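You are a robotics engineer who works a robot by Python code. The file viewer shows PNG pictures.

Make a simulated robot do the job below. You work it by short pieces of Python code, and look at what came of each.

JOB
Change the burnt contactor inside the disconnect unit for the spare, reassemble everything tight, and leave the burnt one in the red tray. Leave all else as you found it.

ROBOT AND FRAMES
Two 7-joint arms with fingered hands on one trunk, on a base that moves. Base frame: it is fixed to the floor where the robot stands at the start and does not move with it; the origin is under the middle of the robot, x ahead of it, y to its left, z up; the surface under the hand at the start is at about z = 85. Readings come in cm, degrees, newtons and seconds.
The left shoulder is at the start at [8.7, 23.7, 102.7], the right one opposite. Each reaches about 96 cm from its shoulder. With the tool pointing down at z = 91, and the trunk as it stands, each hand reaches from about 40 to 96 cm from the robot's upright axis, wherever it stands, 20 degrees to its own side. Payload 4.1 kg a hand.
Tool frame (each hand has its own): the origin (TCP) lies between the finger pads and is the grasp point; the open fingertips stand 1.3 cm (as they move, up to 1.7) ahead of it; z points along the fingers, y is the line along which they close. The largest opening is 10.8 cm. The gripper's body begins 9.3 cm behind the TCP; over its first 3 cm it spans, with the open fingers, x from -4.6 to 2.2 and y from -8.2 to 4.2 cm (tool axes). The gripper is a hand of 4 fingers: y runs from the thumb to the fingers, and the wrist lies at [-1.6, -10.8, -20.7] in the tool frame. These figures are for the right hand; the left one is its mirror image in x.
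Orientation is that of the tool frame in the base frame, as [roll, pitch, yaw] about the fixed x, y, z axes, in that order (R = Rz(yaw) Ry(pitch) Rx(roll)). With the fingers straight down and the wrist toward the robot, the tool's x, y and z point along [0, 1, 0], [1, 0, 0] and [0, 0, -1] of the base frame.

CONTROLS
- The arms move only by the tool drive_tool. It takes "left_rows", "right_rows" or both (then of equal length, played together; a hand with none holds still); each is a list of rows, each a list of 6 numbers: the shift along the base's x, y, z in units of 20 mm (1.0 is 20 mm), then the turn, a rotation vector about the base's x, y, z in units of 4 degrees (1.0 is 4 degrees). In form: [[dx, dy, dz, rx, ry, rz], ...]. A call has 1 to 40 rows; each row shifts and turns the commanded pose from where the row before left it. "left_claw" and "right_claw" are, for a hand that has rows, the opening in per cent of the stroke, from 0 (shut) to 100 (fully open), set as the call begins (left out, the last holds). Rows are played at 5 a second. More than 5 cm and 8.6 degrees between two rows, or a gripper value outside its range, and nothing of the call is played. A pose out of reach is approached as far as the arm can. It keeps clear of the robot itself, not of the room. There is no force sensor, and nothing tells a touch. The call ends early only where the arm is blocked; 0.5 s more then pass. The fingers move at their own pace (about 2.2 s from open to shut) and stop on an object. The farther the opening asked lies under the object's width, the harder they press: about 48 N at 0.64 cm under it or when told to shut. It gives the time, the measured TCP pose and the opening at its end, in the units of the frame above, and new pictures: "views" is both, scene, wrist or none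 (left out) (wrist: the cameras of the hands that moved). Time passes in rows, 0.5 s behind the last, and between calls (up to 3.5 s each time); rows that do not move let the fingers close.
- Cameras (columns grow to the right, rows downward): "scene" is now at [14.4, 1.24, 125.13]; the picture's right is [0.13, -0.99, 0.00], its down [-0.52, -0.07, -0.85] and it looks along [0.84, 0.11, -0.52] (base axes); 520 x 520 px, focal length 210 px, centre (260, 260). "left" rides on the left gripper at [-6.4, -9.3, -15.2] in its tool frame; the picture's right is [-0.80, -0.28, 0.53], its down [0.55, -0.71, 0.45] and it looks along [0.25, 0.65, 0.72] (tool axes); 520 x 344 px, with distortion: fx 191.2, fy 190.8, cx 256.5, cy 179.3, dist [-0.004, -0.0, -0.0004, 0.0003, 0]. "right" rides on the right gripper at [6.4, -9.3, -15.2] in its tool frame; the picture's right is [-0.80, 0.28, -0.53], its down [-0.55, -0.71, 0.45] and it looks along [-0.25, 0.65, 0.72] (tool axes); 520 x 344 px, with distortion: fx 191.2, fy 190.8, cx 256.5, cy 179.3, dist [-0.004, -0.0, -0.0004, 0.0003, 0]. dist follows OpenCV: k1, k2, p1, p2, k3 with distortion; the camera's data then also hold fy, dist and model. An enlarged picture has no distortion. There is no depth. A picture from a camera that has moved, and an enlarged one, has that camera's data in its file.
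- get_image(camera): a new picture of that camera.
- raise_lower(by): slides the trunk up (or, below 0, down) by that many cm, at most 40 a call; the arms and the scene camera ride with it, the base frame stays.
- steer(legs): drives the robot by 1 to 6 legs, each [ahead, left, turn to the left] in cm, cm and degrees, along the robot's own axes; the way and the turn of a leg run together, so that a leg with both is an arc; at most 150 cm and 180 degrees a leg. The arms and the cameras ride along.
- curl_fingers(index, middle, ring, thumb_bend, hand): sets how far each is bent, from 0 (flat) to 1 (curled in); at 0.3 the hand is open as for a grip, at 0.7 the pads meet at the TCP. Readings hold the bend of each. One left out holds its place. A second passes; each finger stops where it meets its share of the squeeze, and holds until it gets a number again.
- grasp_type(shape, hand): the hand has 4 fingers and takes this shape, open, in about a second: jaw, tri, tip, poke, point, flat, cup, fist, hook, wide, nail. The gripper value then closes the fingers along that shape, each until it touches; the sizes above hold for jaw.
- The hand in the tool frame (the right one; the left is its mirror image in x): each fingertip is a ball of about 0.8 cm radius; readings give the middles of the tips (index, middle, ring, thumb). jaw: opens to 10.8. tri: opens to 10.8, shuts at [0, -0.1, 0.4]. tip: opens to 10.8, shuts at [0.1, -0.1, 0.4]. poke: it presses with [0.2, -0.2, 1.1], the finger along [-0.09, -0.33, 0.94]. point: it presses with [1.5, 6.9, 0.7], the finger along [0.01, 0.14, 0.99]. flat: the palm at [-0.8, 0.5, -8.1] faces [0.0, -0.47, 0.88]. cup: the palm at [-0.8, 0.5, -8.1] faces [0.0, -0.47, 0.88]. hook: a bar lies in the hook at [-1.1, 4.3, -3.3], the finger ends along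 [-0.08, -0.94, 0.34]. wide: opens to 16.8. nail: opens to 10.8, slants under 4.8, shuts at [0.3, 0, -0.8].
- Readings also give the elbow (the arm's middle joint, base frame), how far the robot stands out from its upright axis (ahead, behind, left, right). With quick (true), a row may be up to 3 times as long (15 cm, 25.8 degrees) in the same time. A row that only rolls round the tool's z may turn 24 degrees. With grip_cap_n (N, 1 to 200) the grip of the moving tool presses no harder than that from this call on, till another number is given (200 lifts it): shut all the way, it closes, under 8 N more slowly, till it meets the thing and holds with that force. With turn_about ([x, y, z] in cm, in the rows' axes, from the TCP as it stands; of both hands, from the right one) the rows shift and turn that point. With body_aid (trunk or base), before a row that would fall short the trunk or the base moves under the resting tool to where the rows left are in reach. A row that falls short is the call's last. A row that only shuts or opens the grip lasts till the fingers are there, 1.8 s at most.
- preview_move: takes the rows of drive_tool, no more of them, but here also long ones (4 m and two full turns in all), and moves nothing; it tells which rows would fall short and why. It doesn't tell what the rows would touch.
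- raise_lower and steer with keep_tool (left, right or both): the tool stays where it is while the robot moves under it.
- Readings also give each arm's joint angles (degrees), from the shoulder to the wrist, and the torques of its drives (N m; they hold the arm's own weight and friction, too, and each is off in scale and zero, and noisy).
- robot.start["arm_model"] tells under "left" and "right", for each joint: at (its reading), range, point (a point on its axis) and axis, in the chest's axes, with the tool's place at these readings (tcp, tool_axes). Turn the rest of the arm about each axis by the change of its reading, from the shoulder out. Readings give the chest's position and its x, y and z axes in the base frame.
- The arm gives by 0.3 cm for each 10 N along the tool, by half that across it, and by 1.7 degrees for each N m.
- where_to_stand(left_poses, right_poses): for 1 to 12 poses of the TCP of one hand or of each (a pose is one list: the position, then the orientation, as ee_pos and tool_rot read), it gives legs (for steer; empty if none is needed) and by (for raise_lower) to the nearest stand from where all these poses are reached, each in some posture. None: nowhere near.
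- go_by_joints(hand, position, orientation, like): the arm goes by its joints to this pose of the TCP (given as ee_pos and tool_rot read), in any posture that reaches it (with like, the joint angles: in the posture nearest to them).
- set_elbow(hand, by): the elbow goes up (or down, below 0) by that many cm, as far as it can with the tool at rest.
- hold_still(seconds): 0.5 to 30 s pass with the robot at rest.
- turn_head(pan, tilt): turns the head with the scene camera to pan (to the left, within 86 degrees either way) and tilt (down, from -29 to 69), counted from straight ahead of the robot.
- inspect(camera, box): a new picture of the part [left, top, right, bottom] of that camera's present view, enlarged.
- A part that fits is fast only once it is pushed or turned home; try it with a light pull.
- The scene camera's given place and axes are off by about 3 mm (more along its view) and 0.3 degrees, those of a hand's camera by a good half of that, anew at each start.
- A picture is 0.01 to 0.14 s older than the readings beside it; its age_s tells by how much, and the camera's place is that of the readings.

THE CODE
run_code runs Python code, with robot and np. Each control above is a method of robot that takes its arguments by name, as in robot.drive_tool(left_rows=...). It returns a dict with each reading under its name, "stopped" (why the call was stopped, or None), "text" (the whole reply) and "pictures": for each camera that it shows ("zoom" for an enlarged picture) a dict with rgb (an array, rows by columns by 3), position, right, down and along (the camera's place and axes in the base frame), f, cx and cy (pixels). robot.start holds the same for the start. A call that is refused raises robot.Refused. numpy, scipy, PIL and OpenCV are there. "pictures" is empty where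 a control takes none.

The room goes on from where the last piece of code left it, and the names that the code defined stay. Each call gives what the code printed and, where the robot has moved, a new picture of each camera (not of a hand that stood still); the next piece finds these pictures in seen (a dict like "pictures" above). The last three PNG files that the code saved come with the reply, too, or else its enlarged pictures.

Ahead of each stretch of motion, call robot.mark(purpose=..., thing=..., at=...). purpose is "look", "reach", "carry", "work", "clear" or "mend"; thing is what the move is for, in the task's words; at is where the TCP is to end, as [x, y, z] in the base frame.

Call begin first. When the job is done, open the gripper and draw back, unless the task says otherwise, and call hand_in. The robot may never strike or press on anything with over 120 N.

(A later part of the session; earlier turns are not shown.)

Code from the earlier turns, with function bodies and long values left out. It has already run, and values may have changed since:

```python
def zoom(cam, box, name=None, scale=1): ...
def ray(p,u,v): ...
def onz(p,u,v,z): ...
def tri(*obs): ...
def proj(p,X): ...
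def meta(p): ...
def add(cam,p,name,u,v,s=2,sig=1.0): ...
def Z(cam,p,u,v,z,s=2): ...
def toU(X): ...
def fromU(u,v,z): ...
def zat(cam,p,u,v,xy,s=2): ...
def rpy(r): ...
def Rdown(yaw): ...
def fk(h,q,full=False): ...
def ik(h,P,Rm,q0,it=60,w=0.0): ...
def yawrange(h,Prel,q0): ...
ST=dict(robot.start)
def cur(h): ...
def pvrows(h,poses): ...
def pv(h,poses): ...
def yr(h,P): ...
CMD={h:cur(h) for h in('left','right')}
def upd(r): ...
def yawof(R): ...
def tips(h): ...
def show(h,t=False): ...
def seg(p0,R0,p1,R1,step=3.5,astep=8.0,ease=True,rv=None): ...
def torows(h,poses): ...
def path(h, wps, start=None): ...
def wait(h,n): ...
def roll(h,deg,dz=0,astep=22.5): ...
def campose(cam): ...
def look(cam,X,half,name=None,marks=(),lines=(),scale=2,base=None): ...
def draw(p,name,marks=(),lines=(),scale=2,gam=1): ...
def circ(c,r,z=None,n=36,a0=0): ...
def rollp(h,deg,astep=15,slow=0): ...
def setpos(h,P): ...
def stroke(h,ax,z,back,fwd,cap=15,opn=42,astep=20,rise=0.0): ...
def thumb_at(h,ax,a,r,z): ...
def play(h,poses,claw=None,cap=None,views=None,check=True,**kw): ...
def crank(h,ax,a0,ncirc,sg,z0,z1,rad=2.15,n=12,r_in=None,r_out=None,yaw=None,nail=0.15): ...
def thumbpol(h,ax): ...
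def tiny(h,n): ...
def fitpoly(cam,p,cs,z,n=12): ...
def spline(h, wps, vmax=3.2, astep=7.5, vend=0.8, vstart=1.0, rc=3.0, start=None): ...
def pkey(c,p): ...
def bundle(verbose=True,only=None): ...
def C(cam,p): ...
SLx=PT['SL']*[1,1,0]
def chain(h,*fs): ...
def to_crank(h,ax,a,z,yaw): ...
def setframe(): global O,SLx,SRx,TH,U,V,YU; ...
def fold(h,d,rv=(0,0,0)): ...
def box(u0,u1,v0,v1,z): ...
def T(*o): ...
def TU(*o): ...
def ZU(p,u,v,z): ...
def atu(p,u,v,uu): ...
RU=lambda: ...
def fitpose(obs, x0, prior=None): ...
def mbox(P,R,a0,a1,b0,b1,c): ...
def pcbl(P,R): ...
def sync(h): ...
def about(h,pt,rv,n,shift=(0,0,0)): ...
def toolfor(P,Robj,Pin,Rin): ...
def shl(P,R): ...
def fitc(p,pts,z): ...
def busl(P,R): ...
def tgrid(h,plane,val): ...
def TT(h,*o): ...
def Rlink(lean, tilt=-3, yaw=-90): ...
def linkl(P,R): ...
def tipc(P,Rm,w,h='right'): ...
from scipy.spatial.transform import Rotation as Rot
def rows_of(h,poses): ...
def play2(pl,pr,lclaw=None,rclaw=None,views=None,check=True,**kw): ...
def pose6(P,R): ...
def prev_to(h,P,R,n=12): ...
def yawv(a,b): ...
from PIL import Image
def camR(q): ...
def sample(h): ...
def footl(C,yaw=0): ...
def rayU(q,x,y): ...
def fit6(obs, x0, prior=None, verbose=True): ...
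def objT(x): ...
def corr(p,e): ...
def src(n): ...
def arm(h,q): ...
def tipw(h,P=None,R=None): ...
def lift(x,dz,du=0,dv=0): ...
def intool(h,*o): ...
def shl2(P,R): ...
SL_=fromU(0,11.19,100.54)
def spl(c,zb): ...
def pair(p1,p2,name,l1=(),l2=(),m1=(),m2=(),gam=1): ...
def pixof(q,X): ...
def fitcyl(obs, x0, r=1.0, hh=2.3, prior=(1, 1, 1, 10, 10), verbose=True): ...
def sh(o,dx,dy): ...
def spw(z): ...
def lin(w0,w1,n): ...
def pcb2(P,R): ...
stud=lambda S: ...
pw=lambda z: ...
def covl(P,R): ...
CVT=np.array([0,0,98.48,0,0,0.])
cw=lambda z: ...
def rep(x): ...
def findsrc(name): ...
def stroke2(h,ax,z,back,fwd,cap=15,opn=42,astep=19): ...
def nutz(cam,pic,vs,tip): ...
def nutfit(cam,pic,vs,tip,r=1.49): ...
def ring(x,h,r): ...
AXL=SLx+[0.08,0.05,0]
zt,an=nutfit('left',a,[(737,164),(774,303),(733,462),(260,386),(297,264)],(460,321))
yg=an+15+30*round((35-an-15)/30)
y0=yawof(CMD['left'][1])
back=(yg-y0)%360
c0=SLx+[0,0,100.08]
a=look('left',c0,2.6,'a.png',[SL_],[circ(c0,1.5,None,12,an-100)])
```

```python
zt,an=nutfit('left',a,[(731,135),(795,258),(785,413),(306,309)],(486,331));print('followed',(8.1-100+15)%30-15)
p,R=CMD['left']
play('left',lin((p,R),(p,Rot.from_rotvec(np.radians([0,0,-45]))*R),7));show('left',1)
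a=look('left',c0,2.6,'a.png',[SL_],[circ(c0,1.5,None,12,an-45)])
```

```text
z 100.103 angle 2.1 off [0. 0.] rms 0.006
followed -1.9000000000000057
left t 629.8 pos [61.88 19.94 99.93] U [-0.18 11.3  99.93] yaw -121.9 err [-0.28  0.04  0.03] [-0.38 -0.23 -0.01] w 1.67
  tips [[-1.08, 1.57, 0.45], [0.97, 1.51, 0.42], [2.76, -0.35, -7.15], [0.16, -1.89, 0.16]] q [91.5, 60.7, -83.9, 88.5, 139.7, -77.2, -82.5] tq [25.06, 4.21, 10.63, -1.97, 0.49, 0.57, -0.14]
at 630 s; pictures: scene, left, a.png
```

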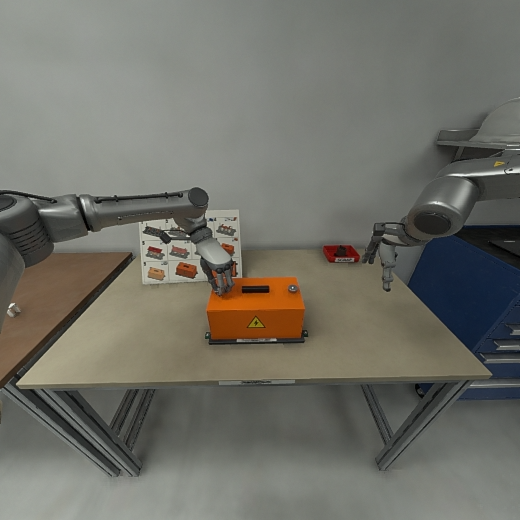

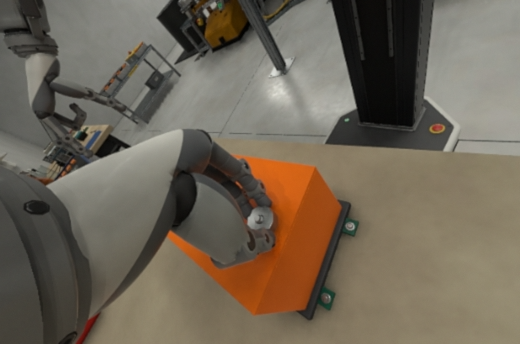

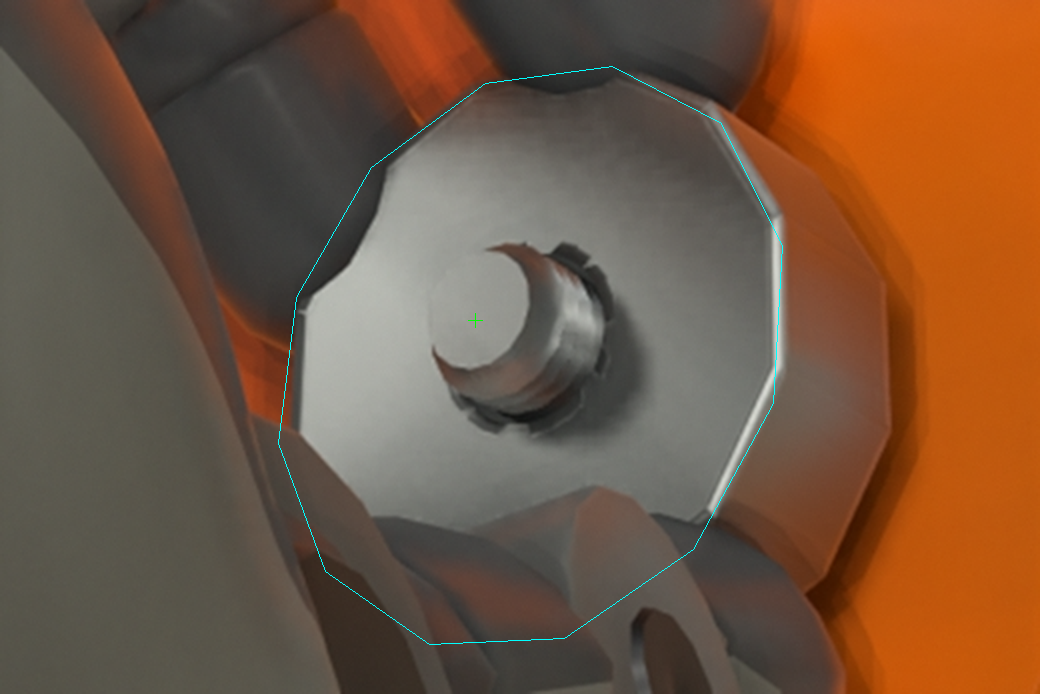

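```python
a0_=an-45
zt,an=nutfit('left',a,[(712,98),(782,216),(784,372),(716,517),(296,311)],(480,309));print('followed',(a0_+15)%30-15)
p,R=CMD['left']
play('left',lin((p,R),(p,Rot.from_rotvec(np.radians([0,0,-45]))*R),7));show('left',1)
a=look('left',c0,2.6,'a.png',[SL_],[circ(c0,1.5,None,12,an-45)])
```

```text
z 100.085 angle -8.3 off [0. 0.] rms 0.009
followed -12.913865408075075
left t 631.7 pos [ 62.    19.37 100.06] U [ -0.14  10.72 100.06] yaw -167.5 err [-0.16 -0.53  0.16] [-0.46  0.2  -0.61] w 1.63
  tips [[-0.86, 1.7, 0.52], [0.97, 1.25, 0.3], [2.76, -0.35, -7.15], [0.13, -2.04, 0.33]] q [91.7, 48.8, -80.9, 78.4, 134.2, -104.7, -116.1] tq [25.89, 8.44, 7.48, -2.55, -0.56, -1.46, 0.34]
at 632 s; pictures: scene, left, a.png
```

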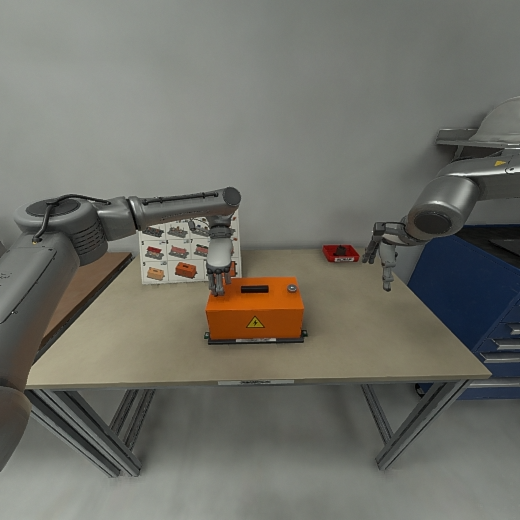

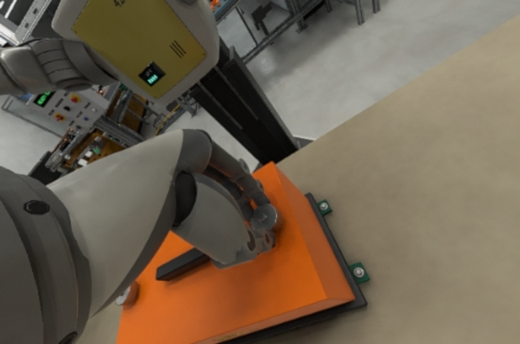

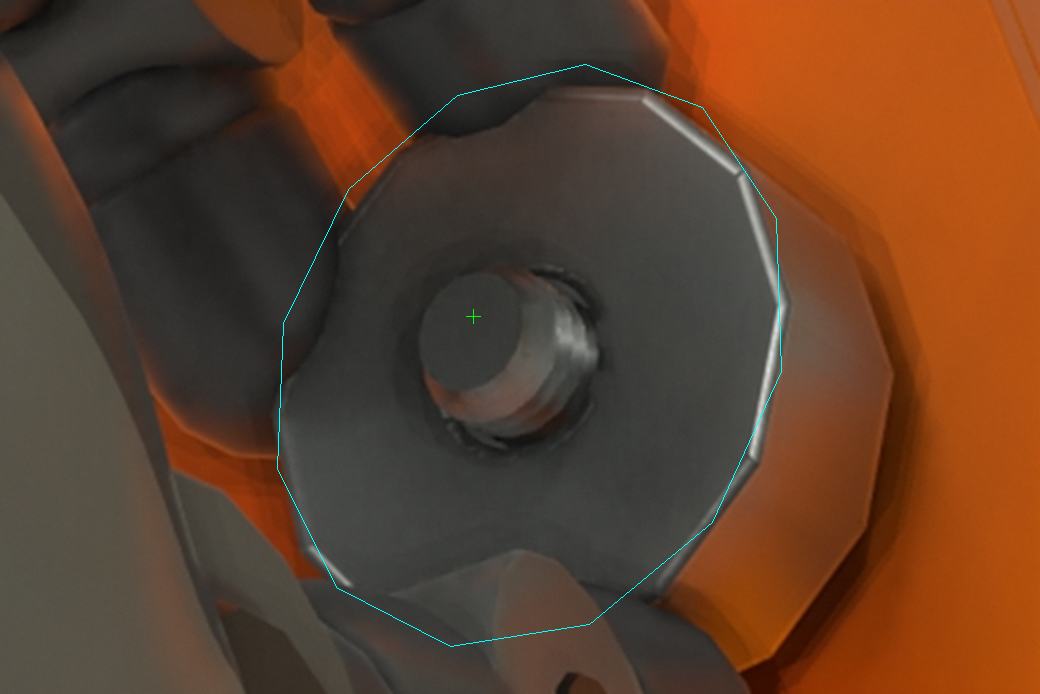

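```python
a0_=an-45
vs=[(647,88),(746,171),(790,305),(760,462),(303,548),(273,408),(662,600)]
zt,an=nutfit('left',a,vs,(470,331));nutz('left',a,vs,(470,331));print('followed',(a0_+15)%30-15)
```

```text
z 100.064 angle -8.0 off [0.   0.01] rms 0.013
top z 100.041 res [ 0. -0.] r 1.503 angle -7.9 tip [  0.06  11.15 100.54]
followed 6.691143882769403
at 632 s; pictures: none, as the robot has not moved
```

```python
p,R=CMD['left']
play('left',lin((p,R),(p,Rot.from_rotvec(np.radians([0,0,-13]))*R),3));show('left',1)
a=look('left',c0,2.6,'a.png',[SL_],[circ(c0,1.5,None,12,an)])
```

```text
left t 632.8 pos [ 61.98  19.25 100.03] U [ -0.18  10.6  100.03] yaw 179.9 err [-0.18 -0.65  0.13] [-0.6   0.4  -0.21] w 1.55
  tips [[-0.78, 1.78, 0.54], [1.07, 1.04, 0.31], [2.76, -0.35, -7.15], [0.01, -1.78, 0.21]] q [93.7, 46.6, -83.4, 78.5, 132.1, -108.6, -126.4] tq [26.51, 12.09, 7.14, -4.01, -2.03, -2.59, 0.37]
at 633 s; pictures: scene, left, a.png
```

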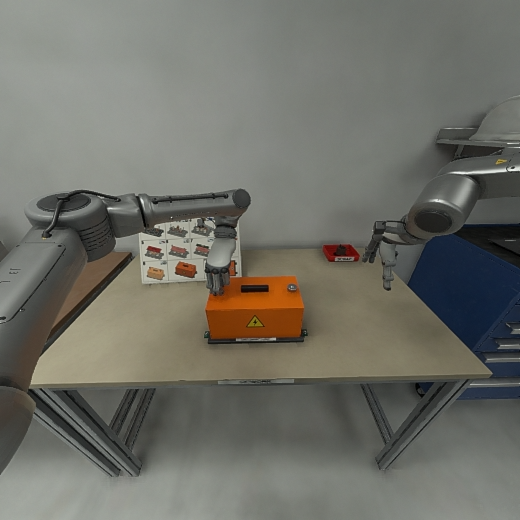

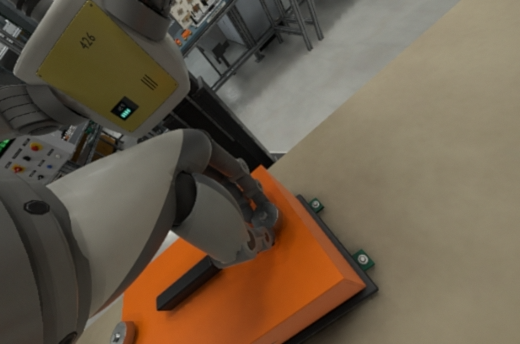

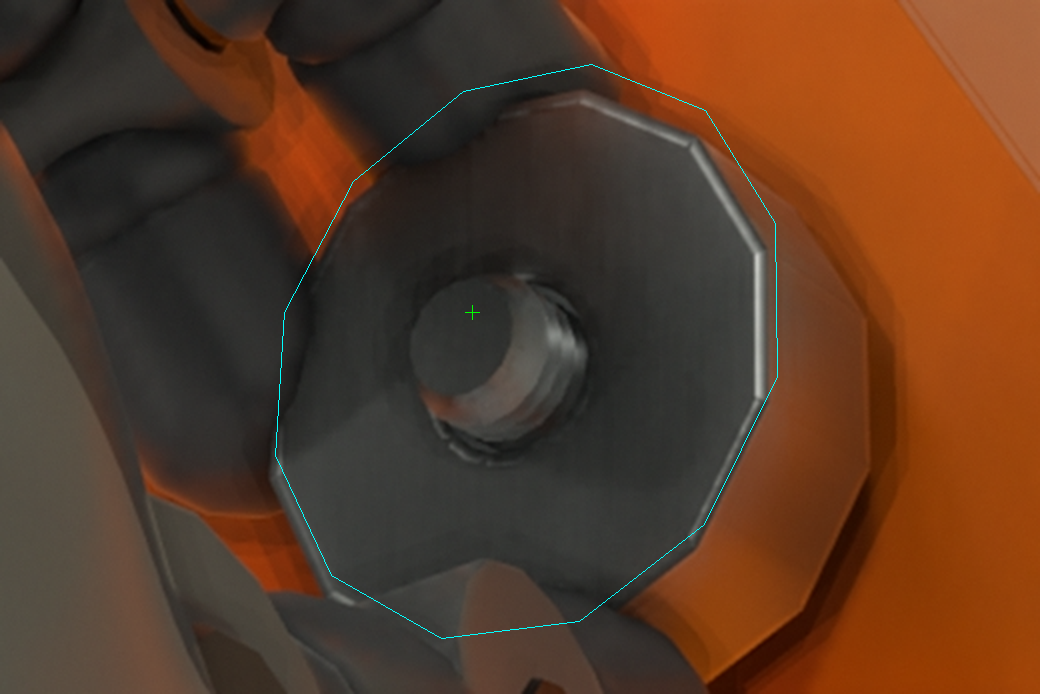

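```python
zt,an=nutfit('left',a,[(584,89),(696,139),(767,250),(768,401),(698,548),(270,471),(326,596)],(461,337))
robot.mark(purpose='clear',thing='left thumb nut',at=list(map(float,fromU(-4,32,108))))
p,R=CMD['left'];d=np.array([-0.1,-0.4,0])
play('left',[(p+d,R),(p+d+[0,0,0.3],R),(p+d+[0,0,1.2],R),(p+d+[0,0,2.8],R)],claw=55,cap=15);show('left')
a=look('left',c0,2.8,'a.png',[SL_],[circ(c0,1.5,None,12,an)])
pl=spline('left',[(fromU(0,14,106),-168),(fromU(-2,25,108),-85),(fromU(-4,32,108),0)],vstart=1.2,astep=8.2)
play('left',pl,claw=100);show('left',1)
Pq,Rq=objT(CVT)
qa=look('scene',fromU(-4,0,94),18,'b.png',lines=covl(Pq,Rq))
sc_=campose('scene')
z1=robot.inspect(camera='scene',box=[120,195,380,375])['pictures']['zoom']
im=Image.fromarray(z1['rgb']);im.resize((im.width*2,im.height*2),Image.LANCZOS).save('c.png')
```

```text
z 100.056 angle -8.3 off [-0.01  0.  ] rms 0.010
left t 634.1 pos [ 62.03  19.42 102.72] U [ -0.11  10.76 102.72] yaw 179.9 err [-0.03 -0.08  0.02] [-0.3 -0.1 -0.2] w 4.73
left t 640.1 pos [ 55.03  39.79 108.32] U [ -4.21  31.91 108.32] yaw -0.5 err [-0.19 -0.12  0.32] [ 0.   0.  -0.5] w 10.54
  tips [[-0.96, 5.78, 0.53], [1.01, 6.22, 0.46], [2.78, -0.8, -6.02], [0.72, -6.14, 0.23]] q [102.8, 104.9, -99.5, 134.1, 73.4, -55.8, 57.7] tq [9.99, -0.92, 8.53, -3.69, -1.18, 0.53, 0.11]
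at 640 s; pictures: scene, left, a.png, b.png, c.png
```

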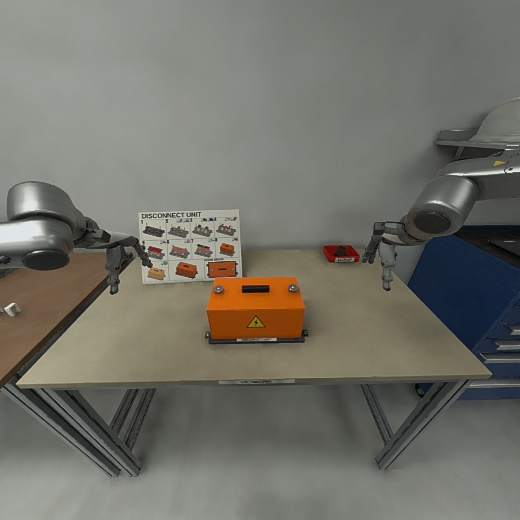

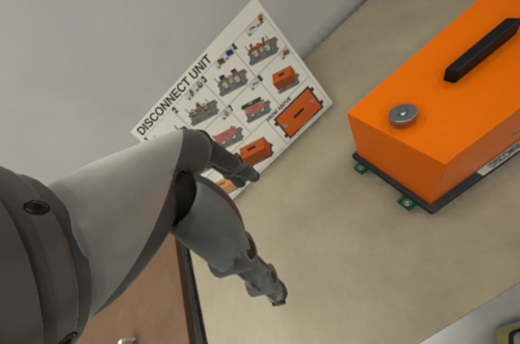

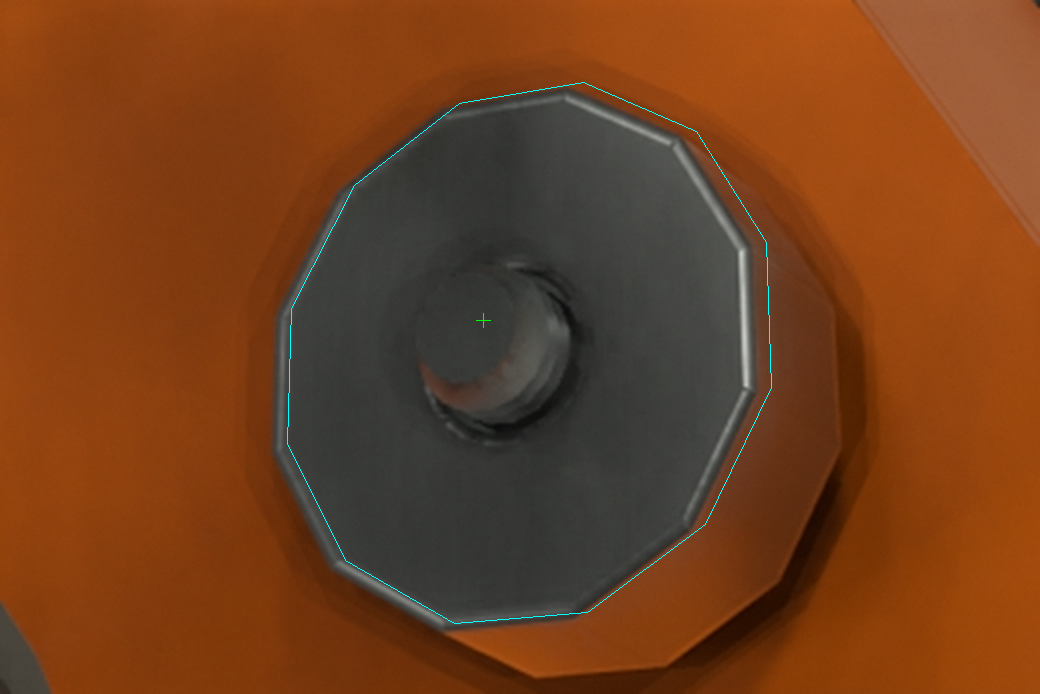

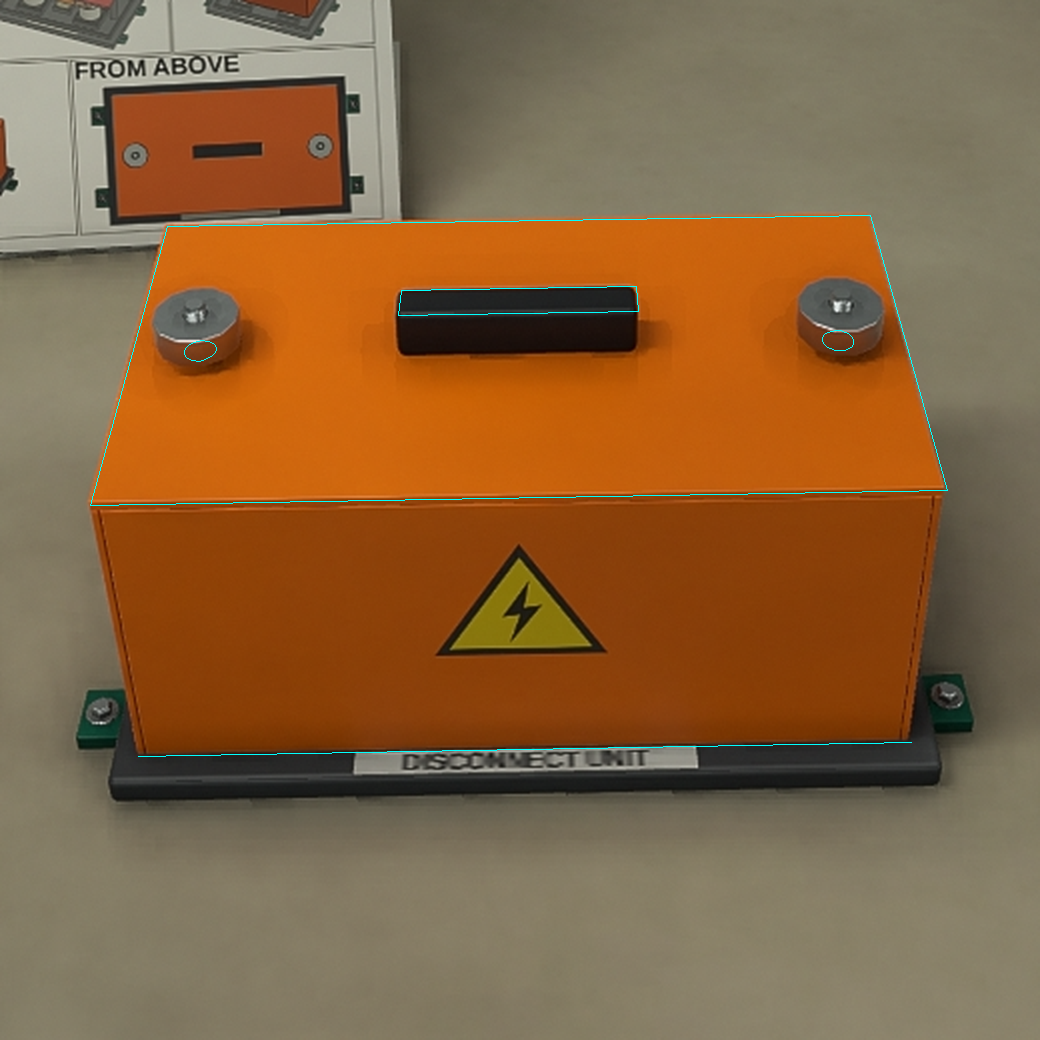

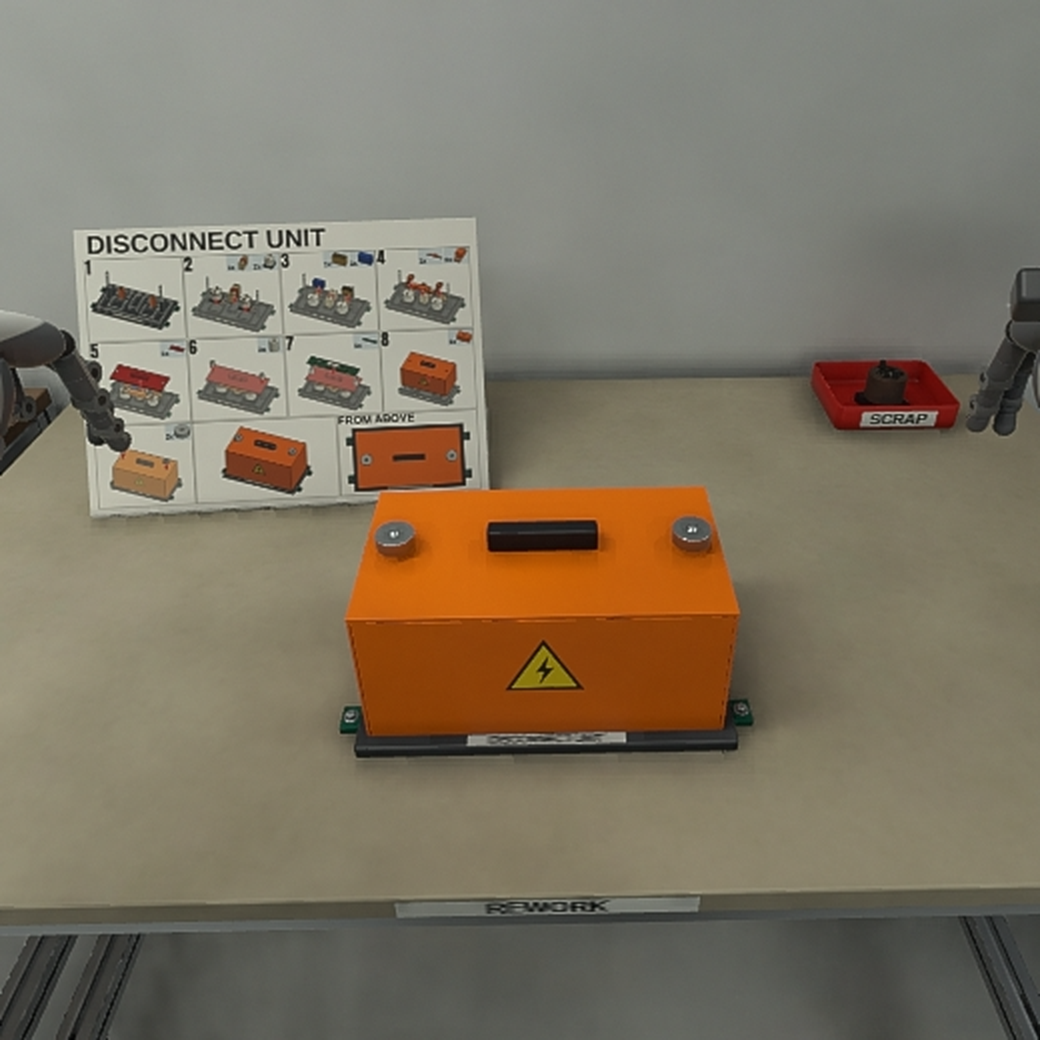

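```python
s0=robot.start['pictures']['scene'];s1=campose('scene')
im=np.hstack([s0['rgb'],s1['rgb']]);Image.fromarray(im).resize((im.shape[1]*3//2,im.shape[0]*3//2),Image.LANCZOS).save('a.png')
z1=robot.inspect(camera='scene',box=[315,228,367,280])['pictures']['zoom'];Image.fromarray(z1['rgb']).save('b.png')
z2=robot.inspect(camera='scene',box=[10,200,500,400])['pictures']['zoom'];im=Image.fromarray(z2['rgb']);im.resize((im.width*2,im.height*2),Image.LANCZOS).save('c.png')
print(ST['left_grip_width'],ST['right_grip_width'],ST['robot x, y, heading'])
```

```text
10.54 10.37 [0.22, 0.07, -0.3]
at 640 s; pictures: a.png, b.png, c.png
```

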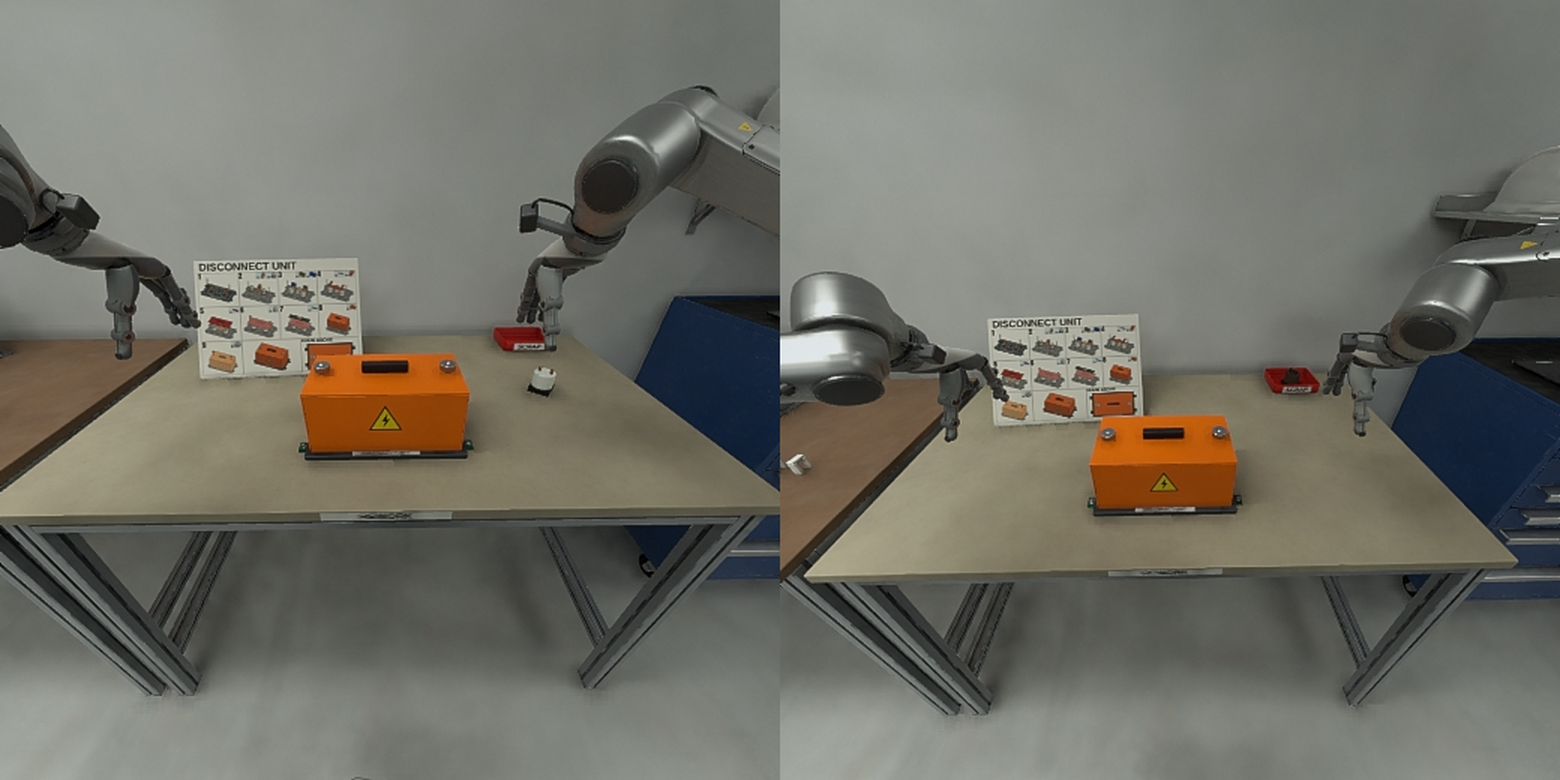

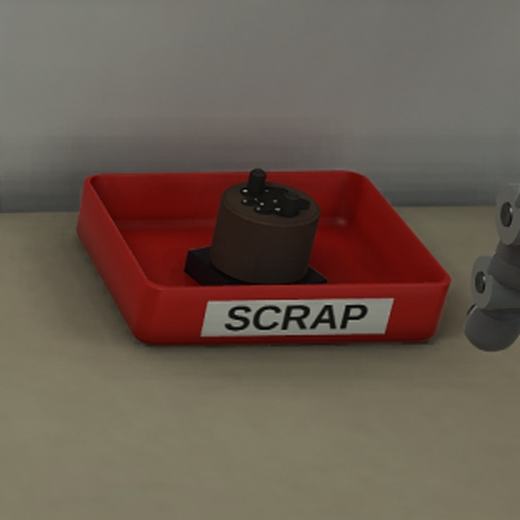

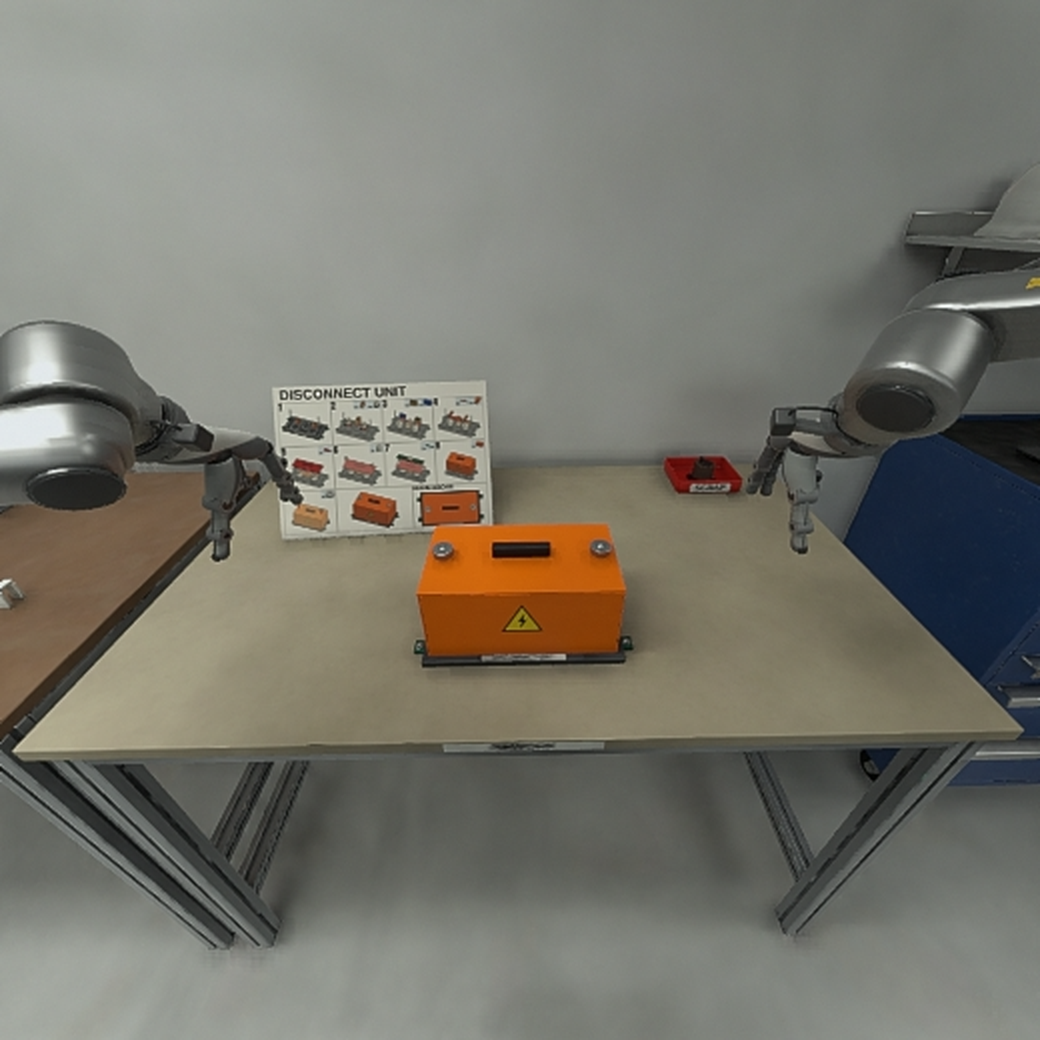

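Request:
hand_in()

```text
Handed in.
```

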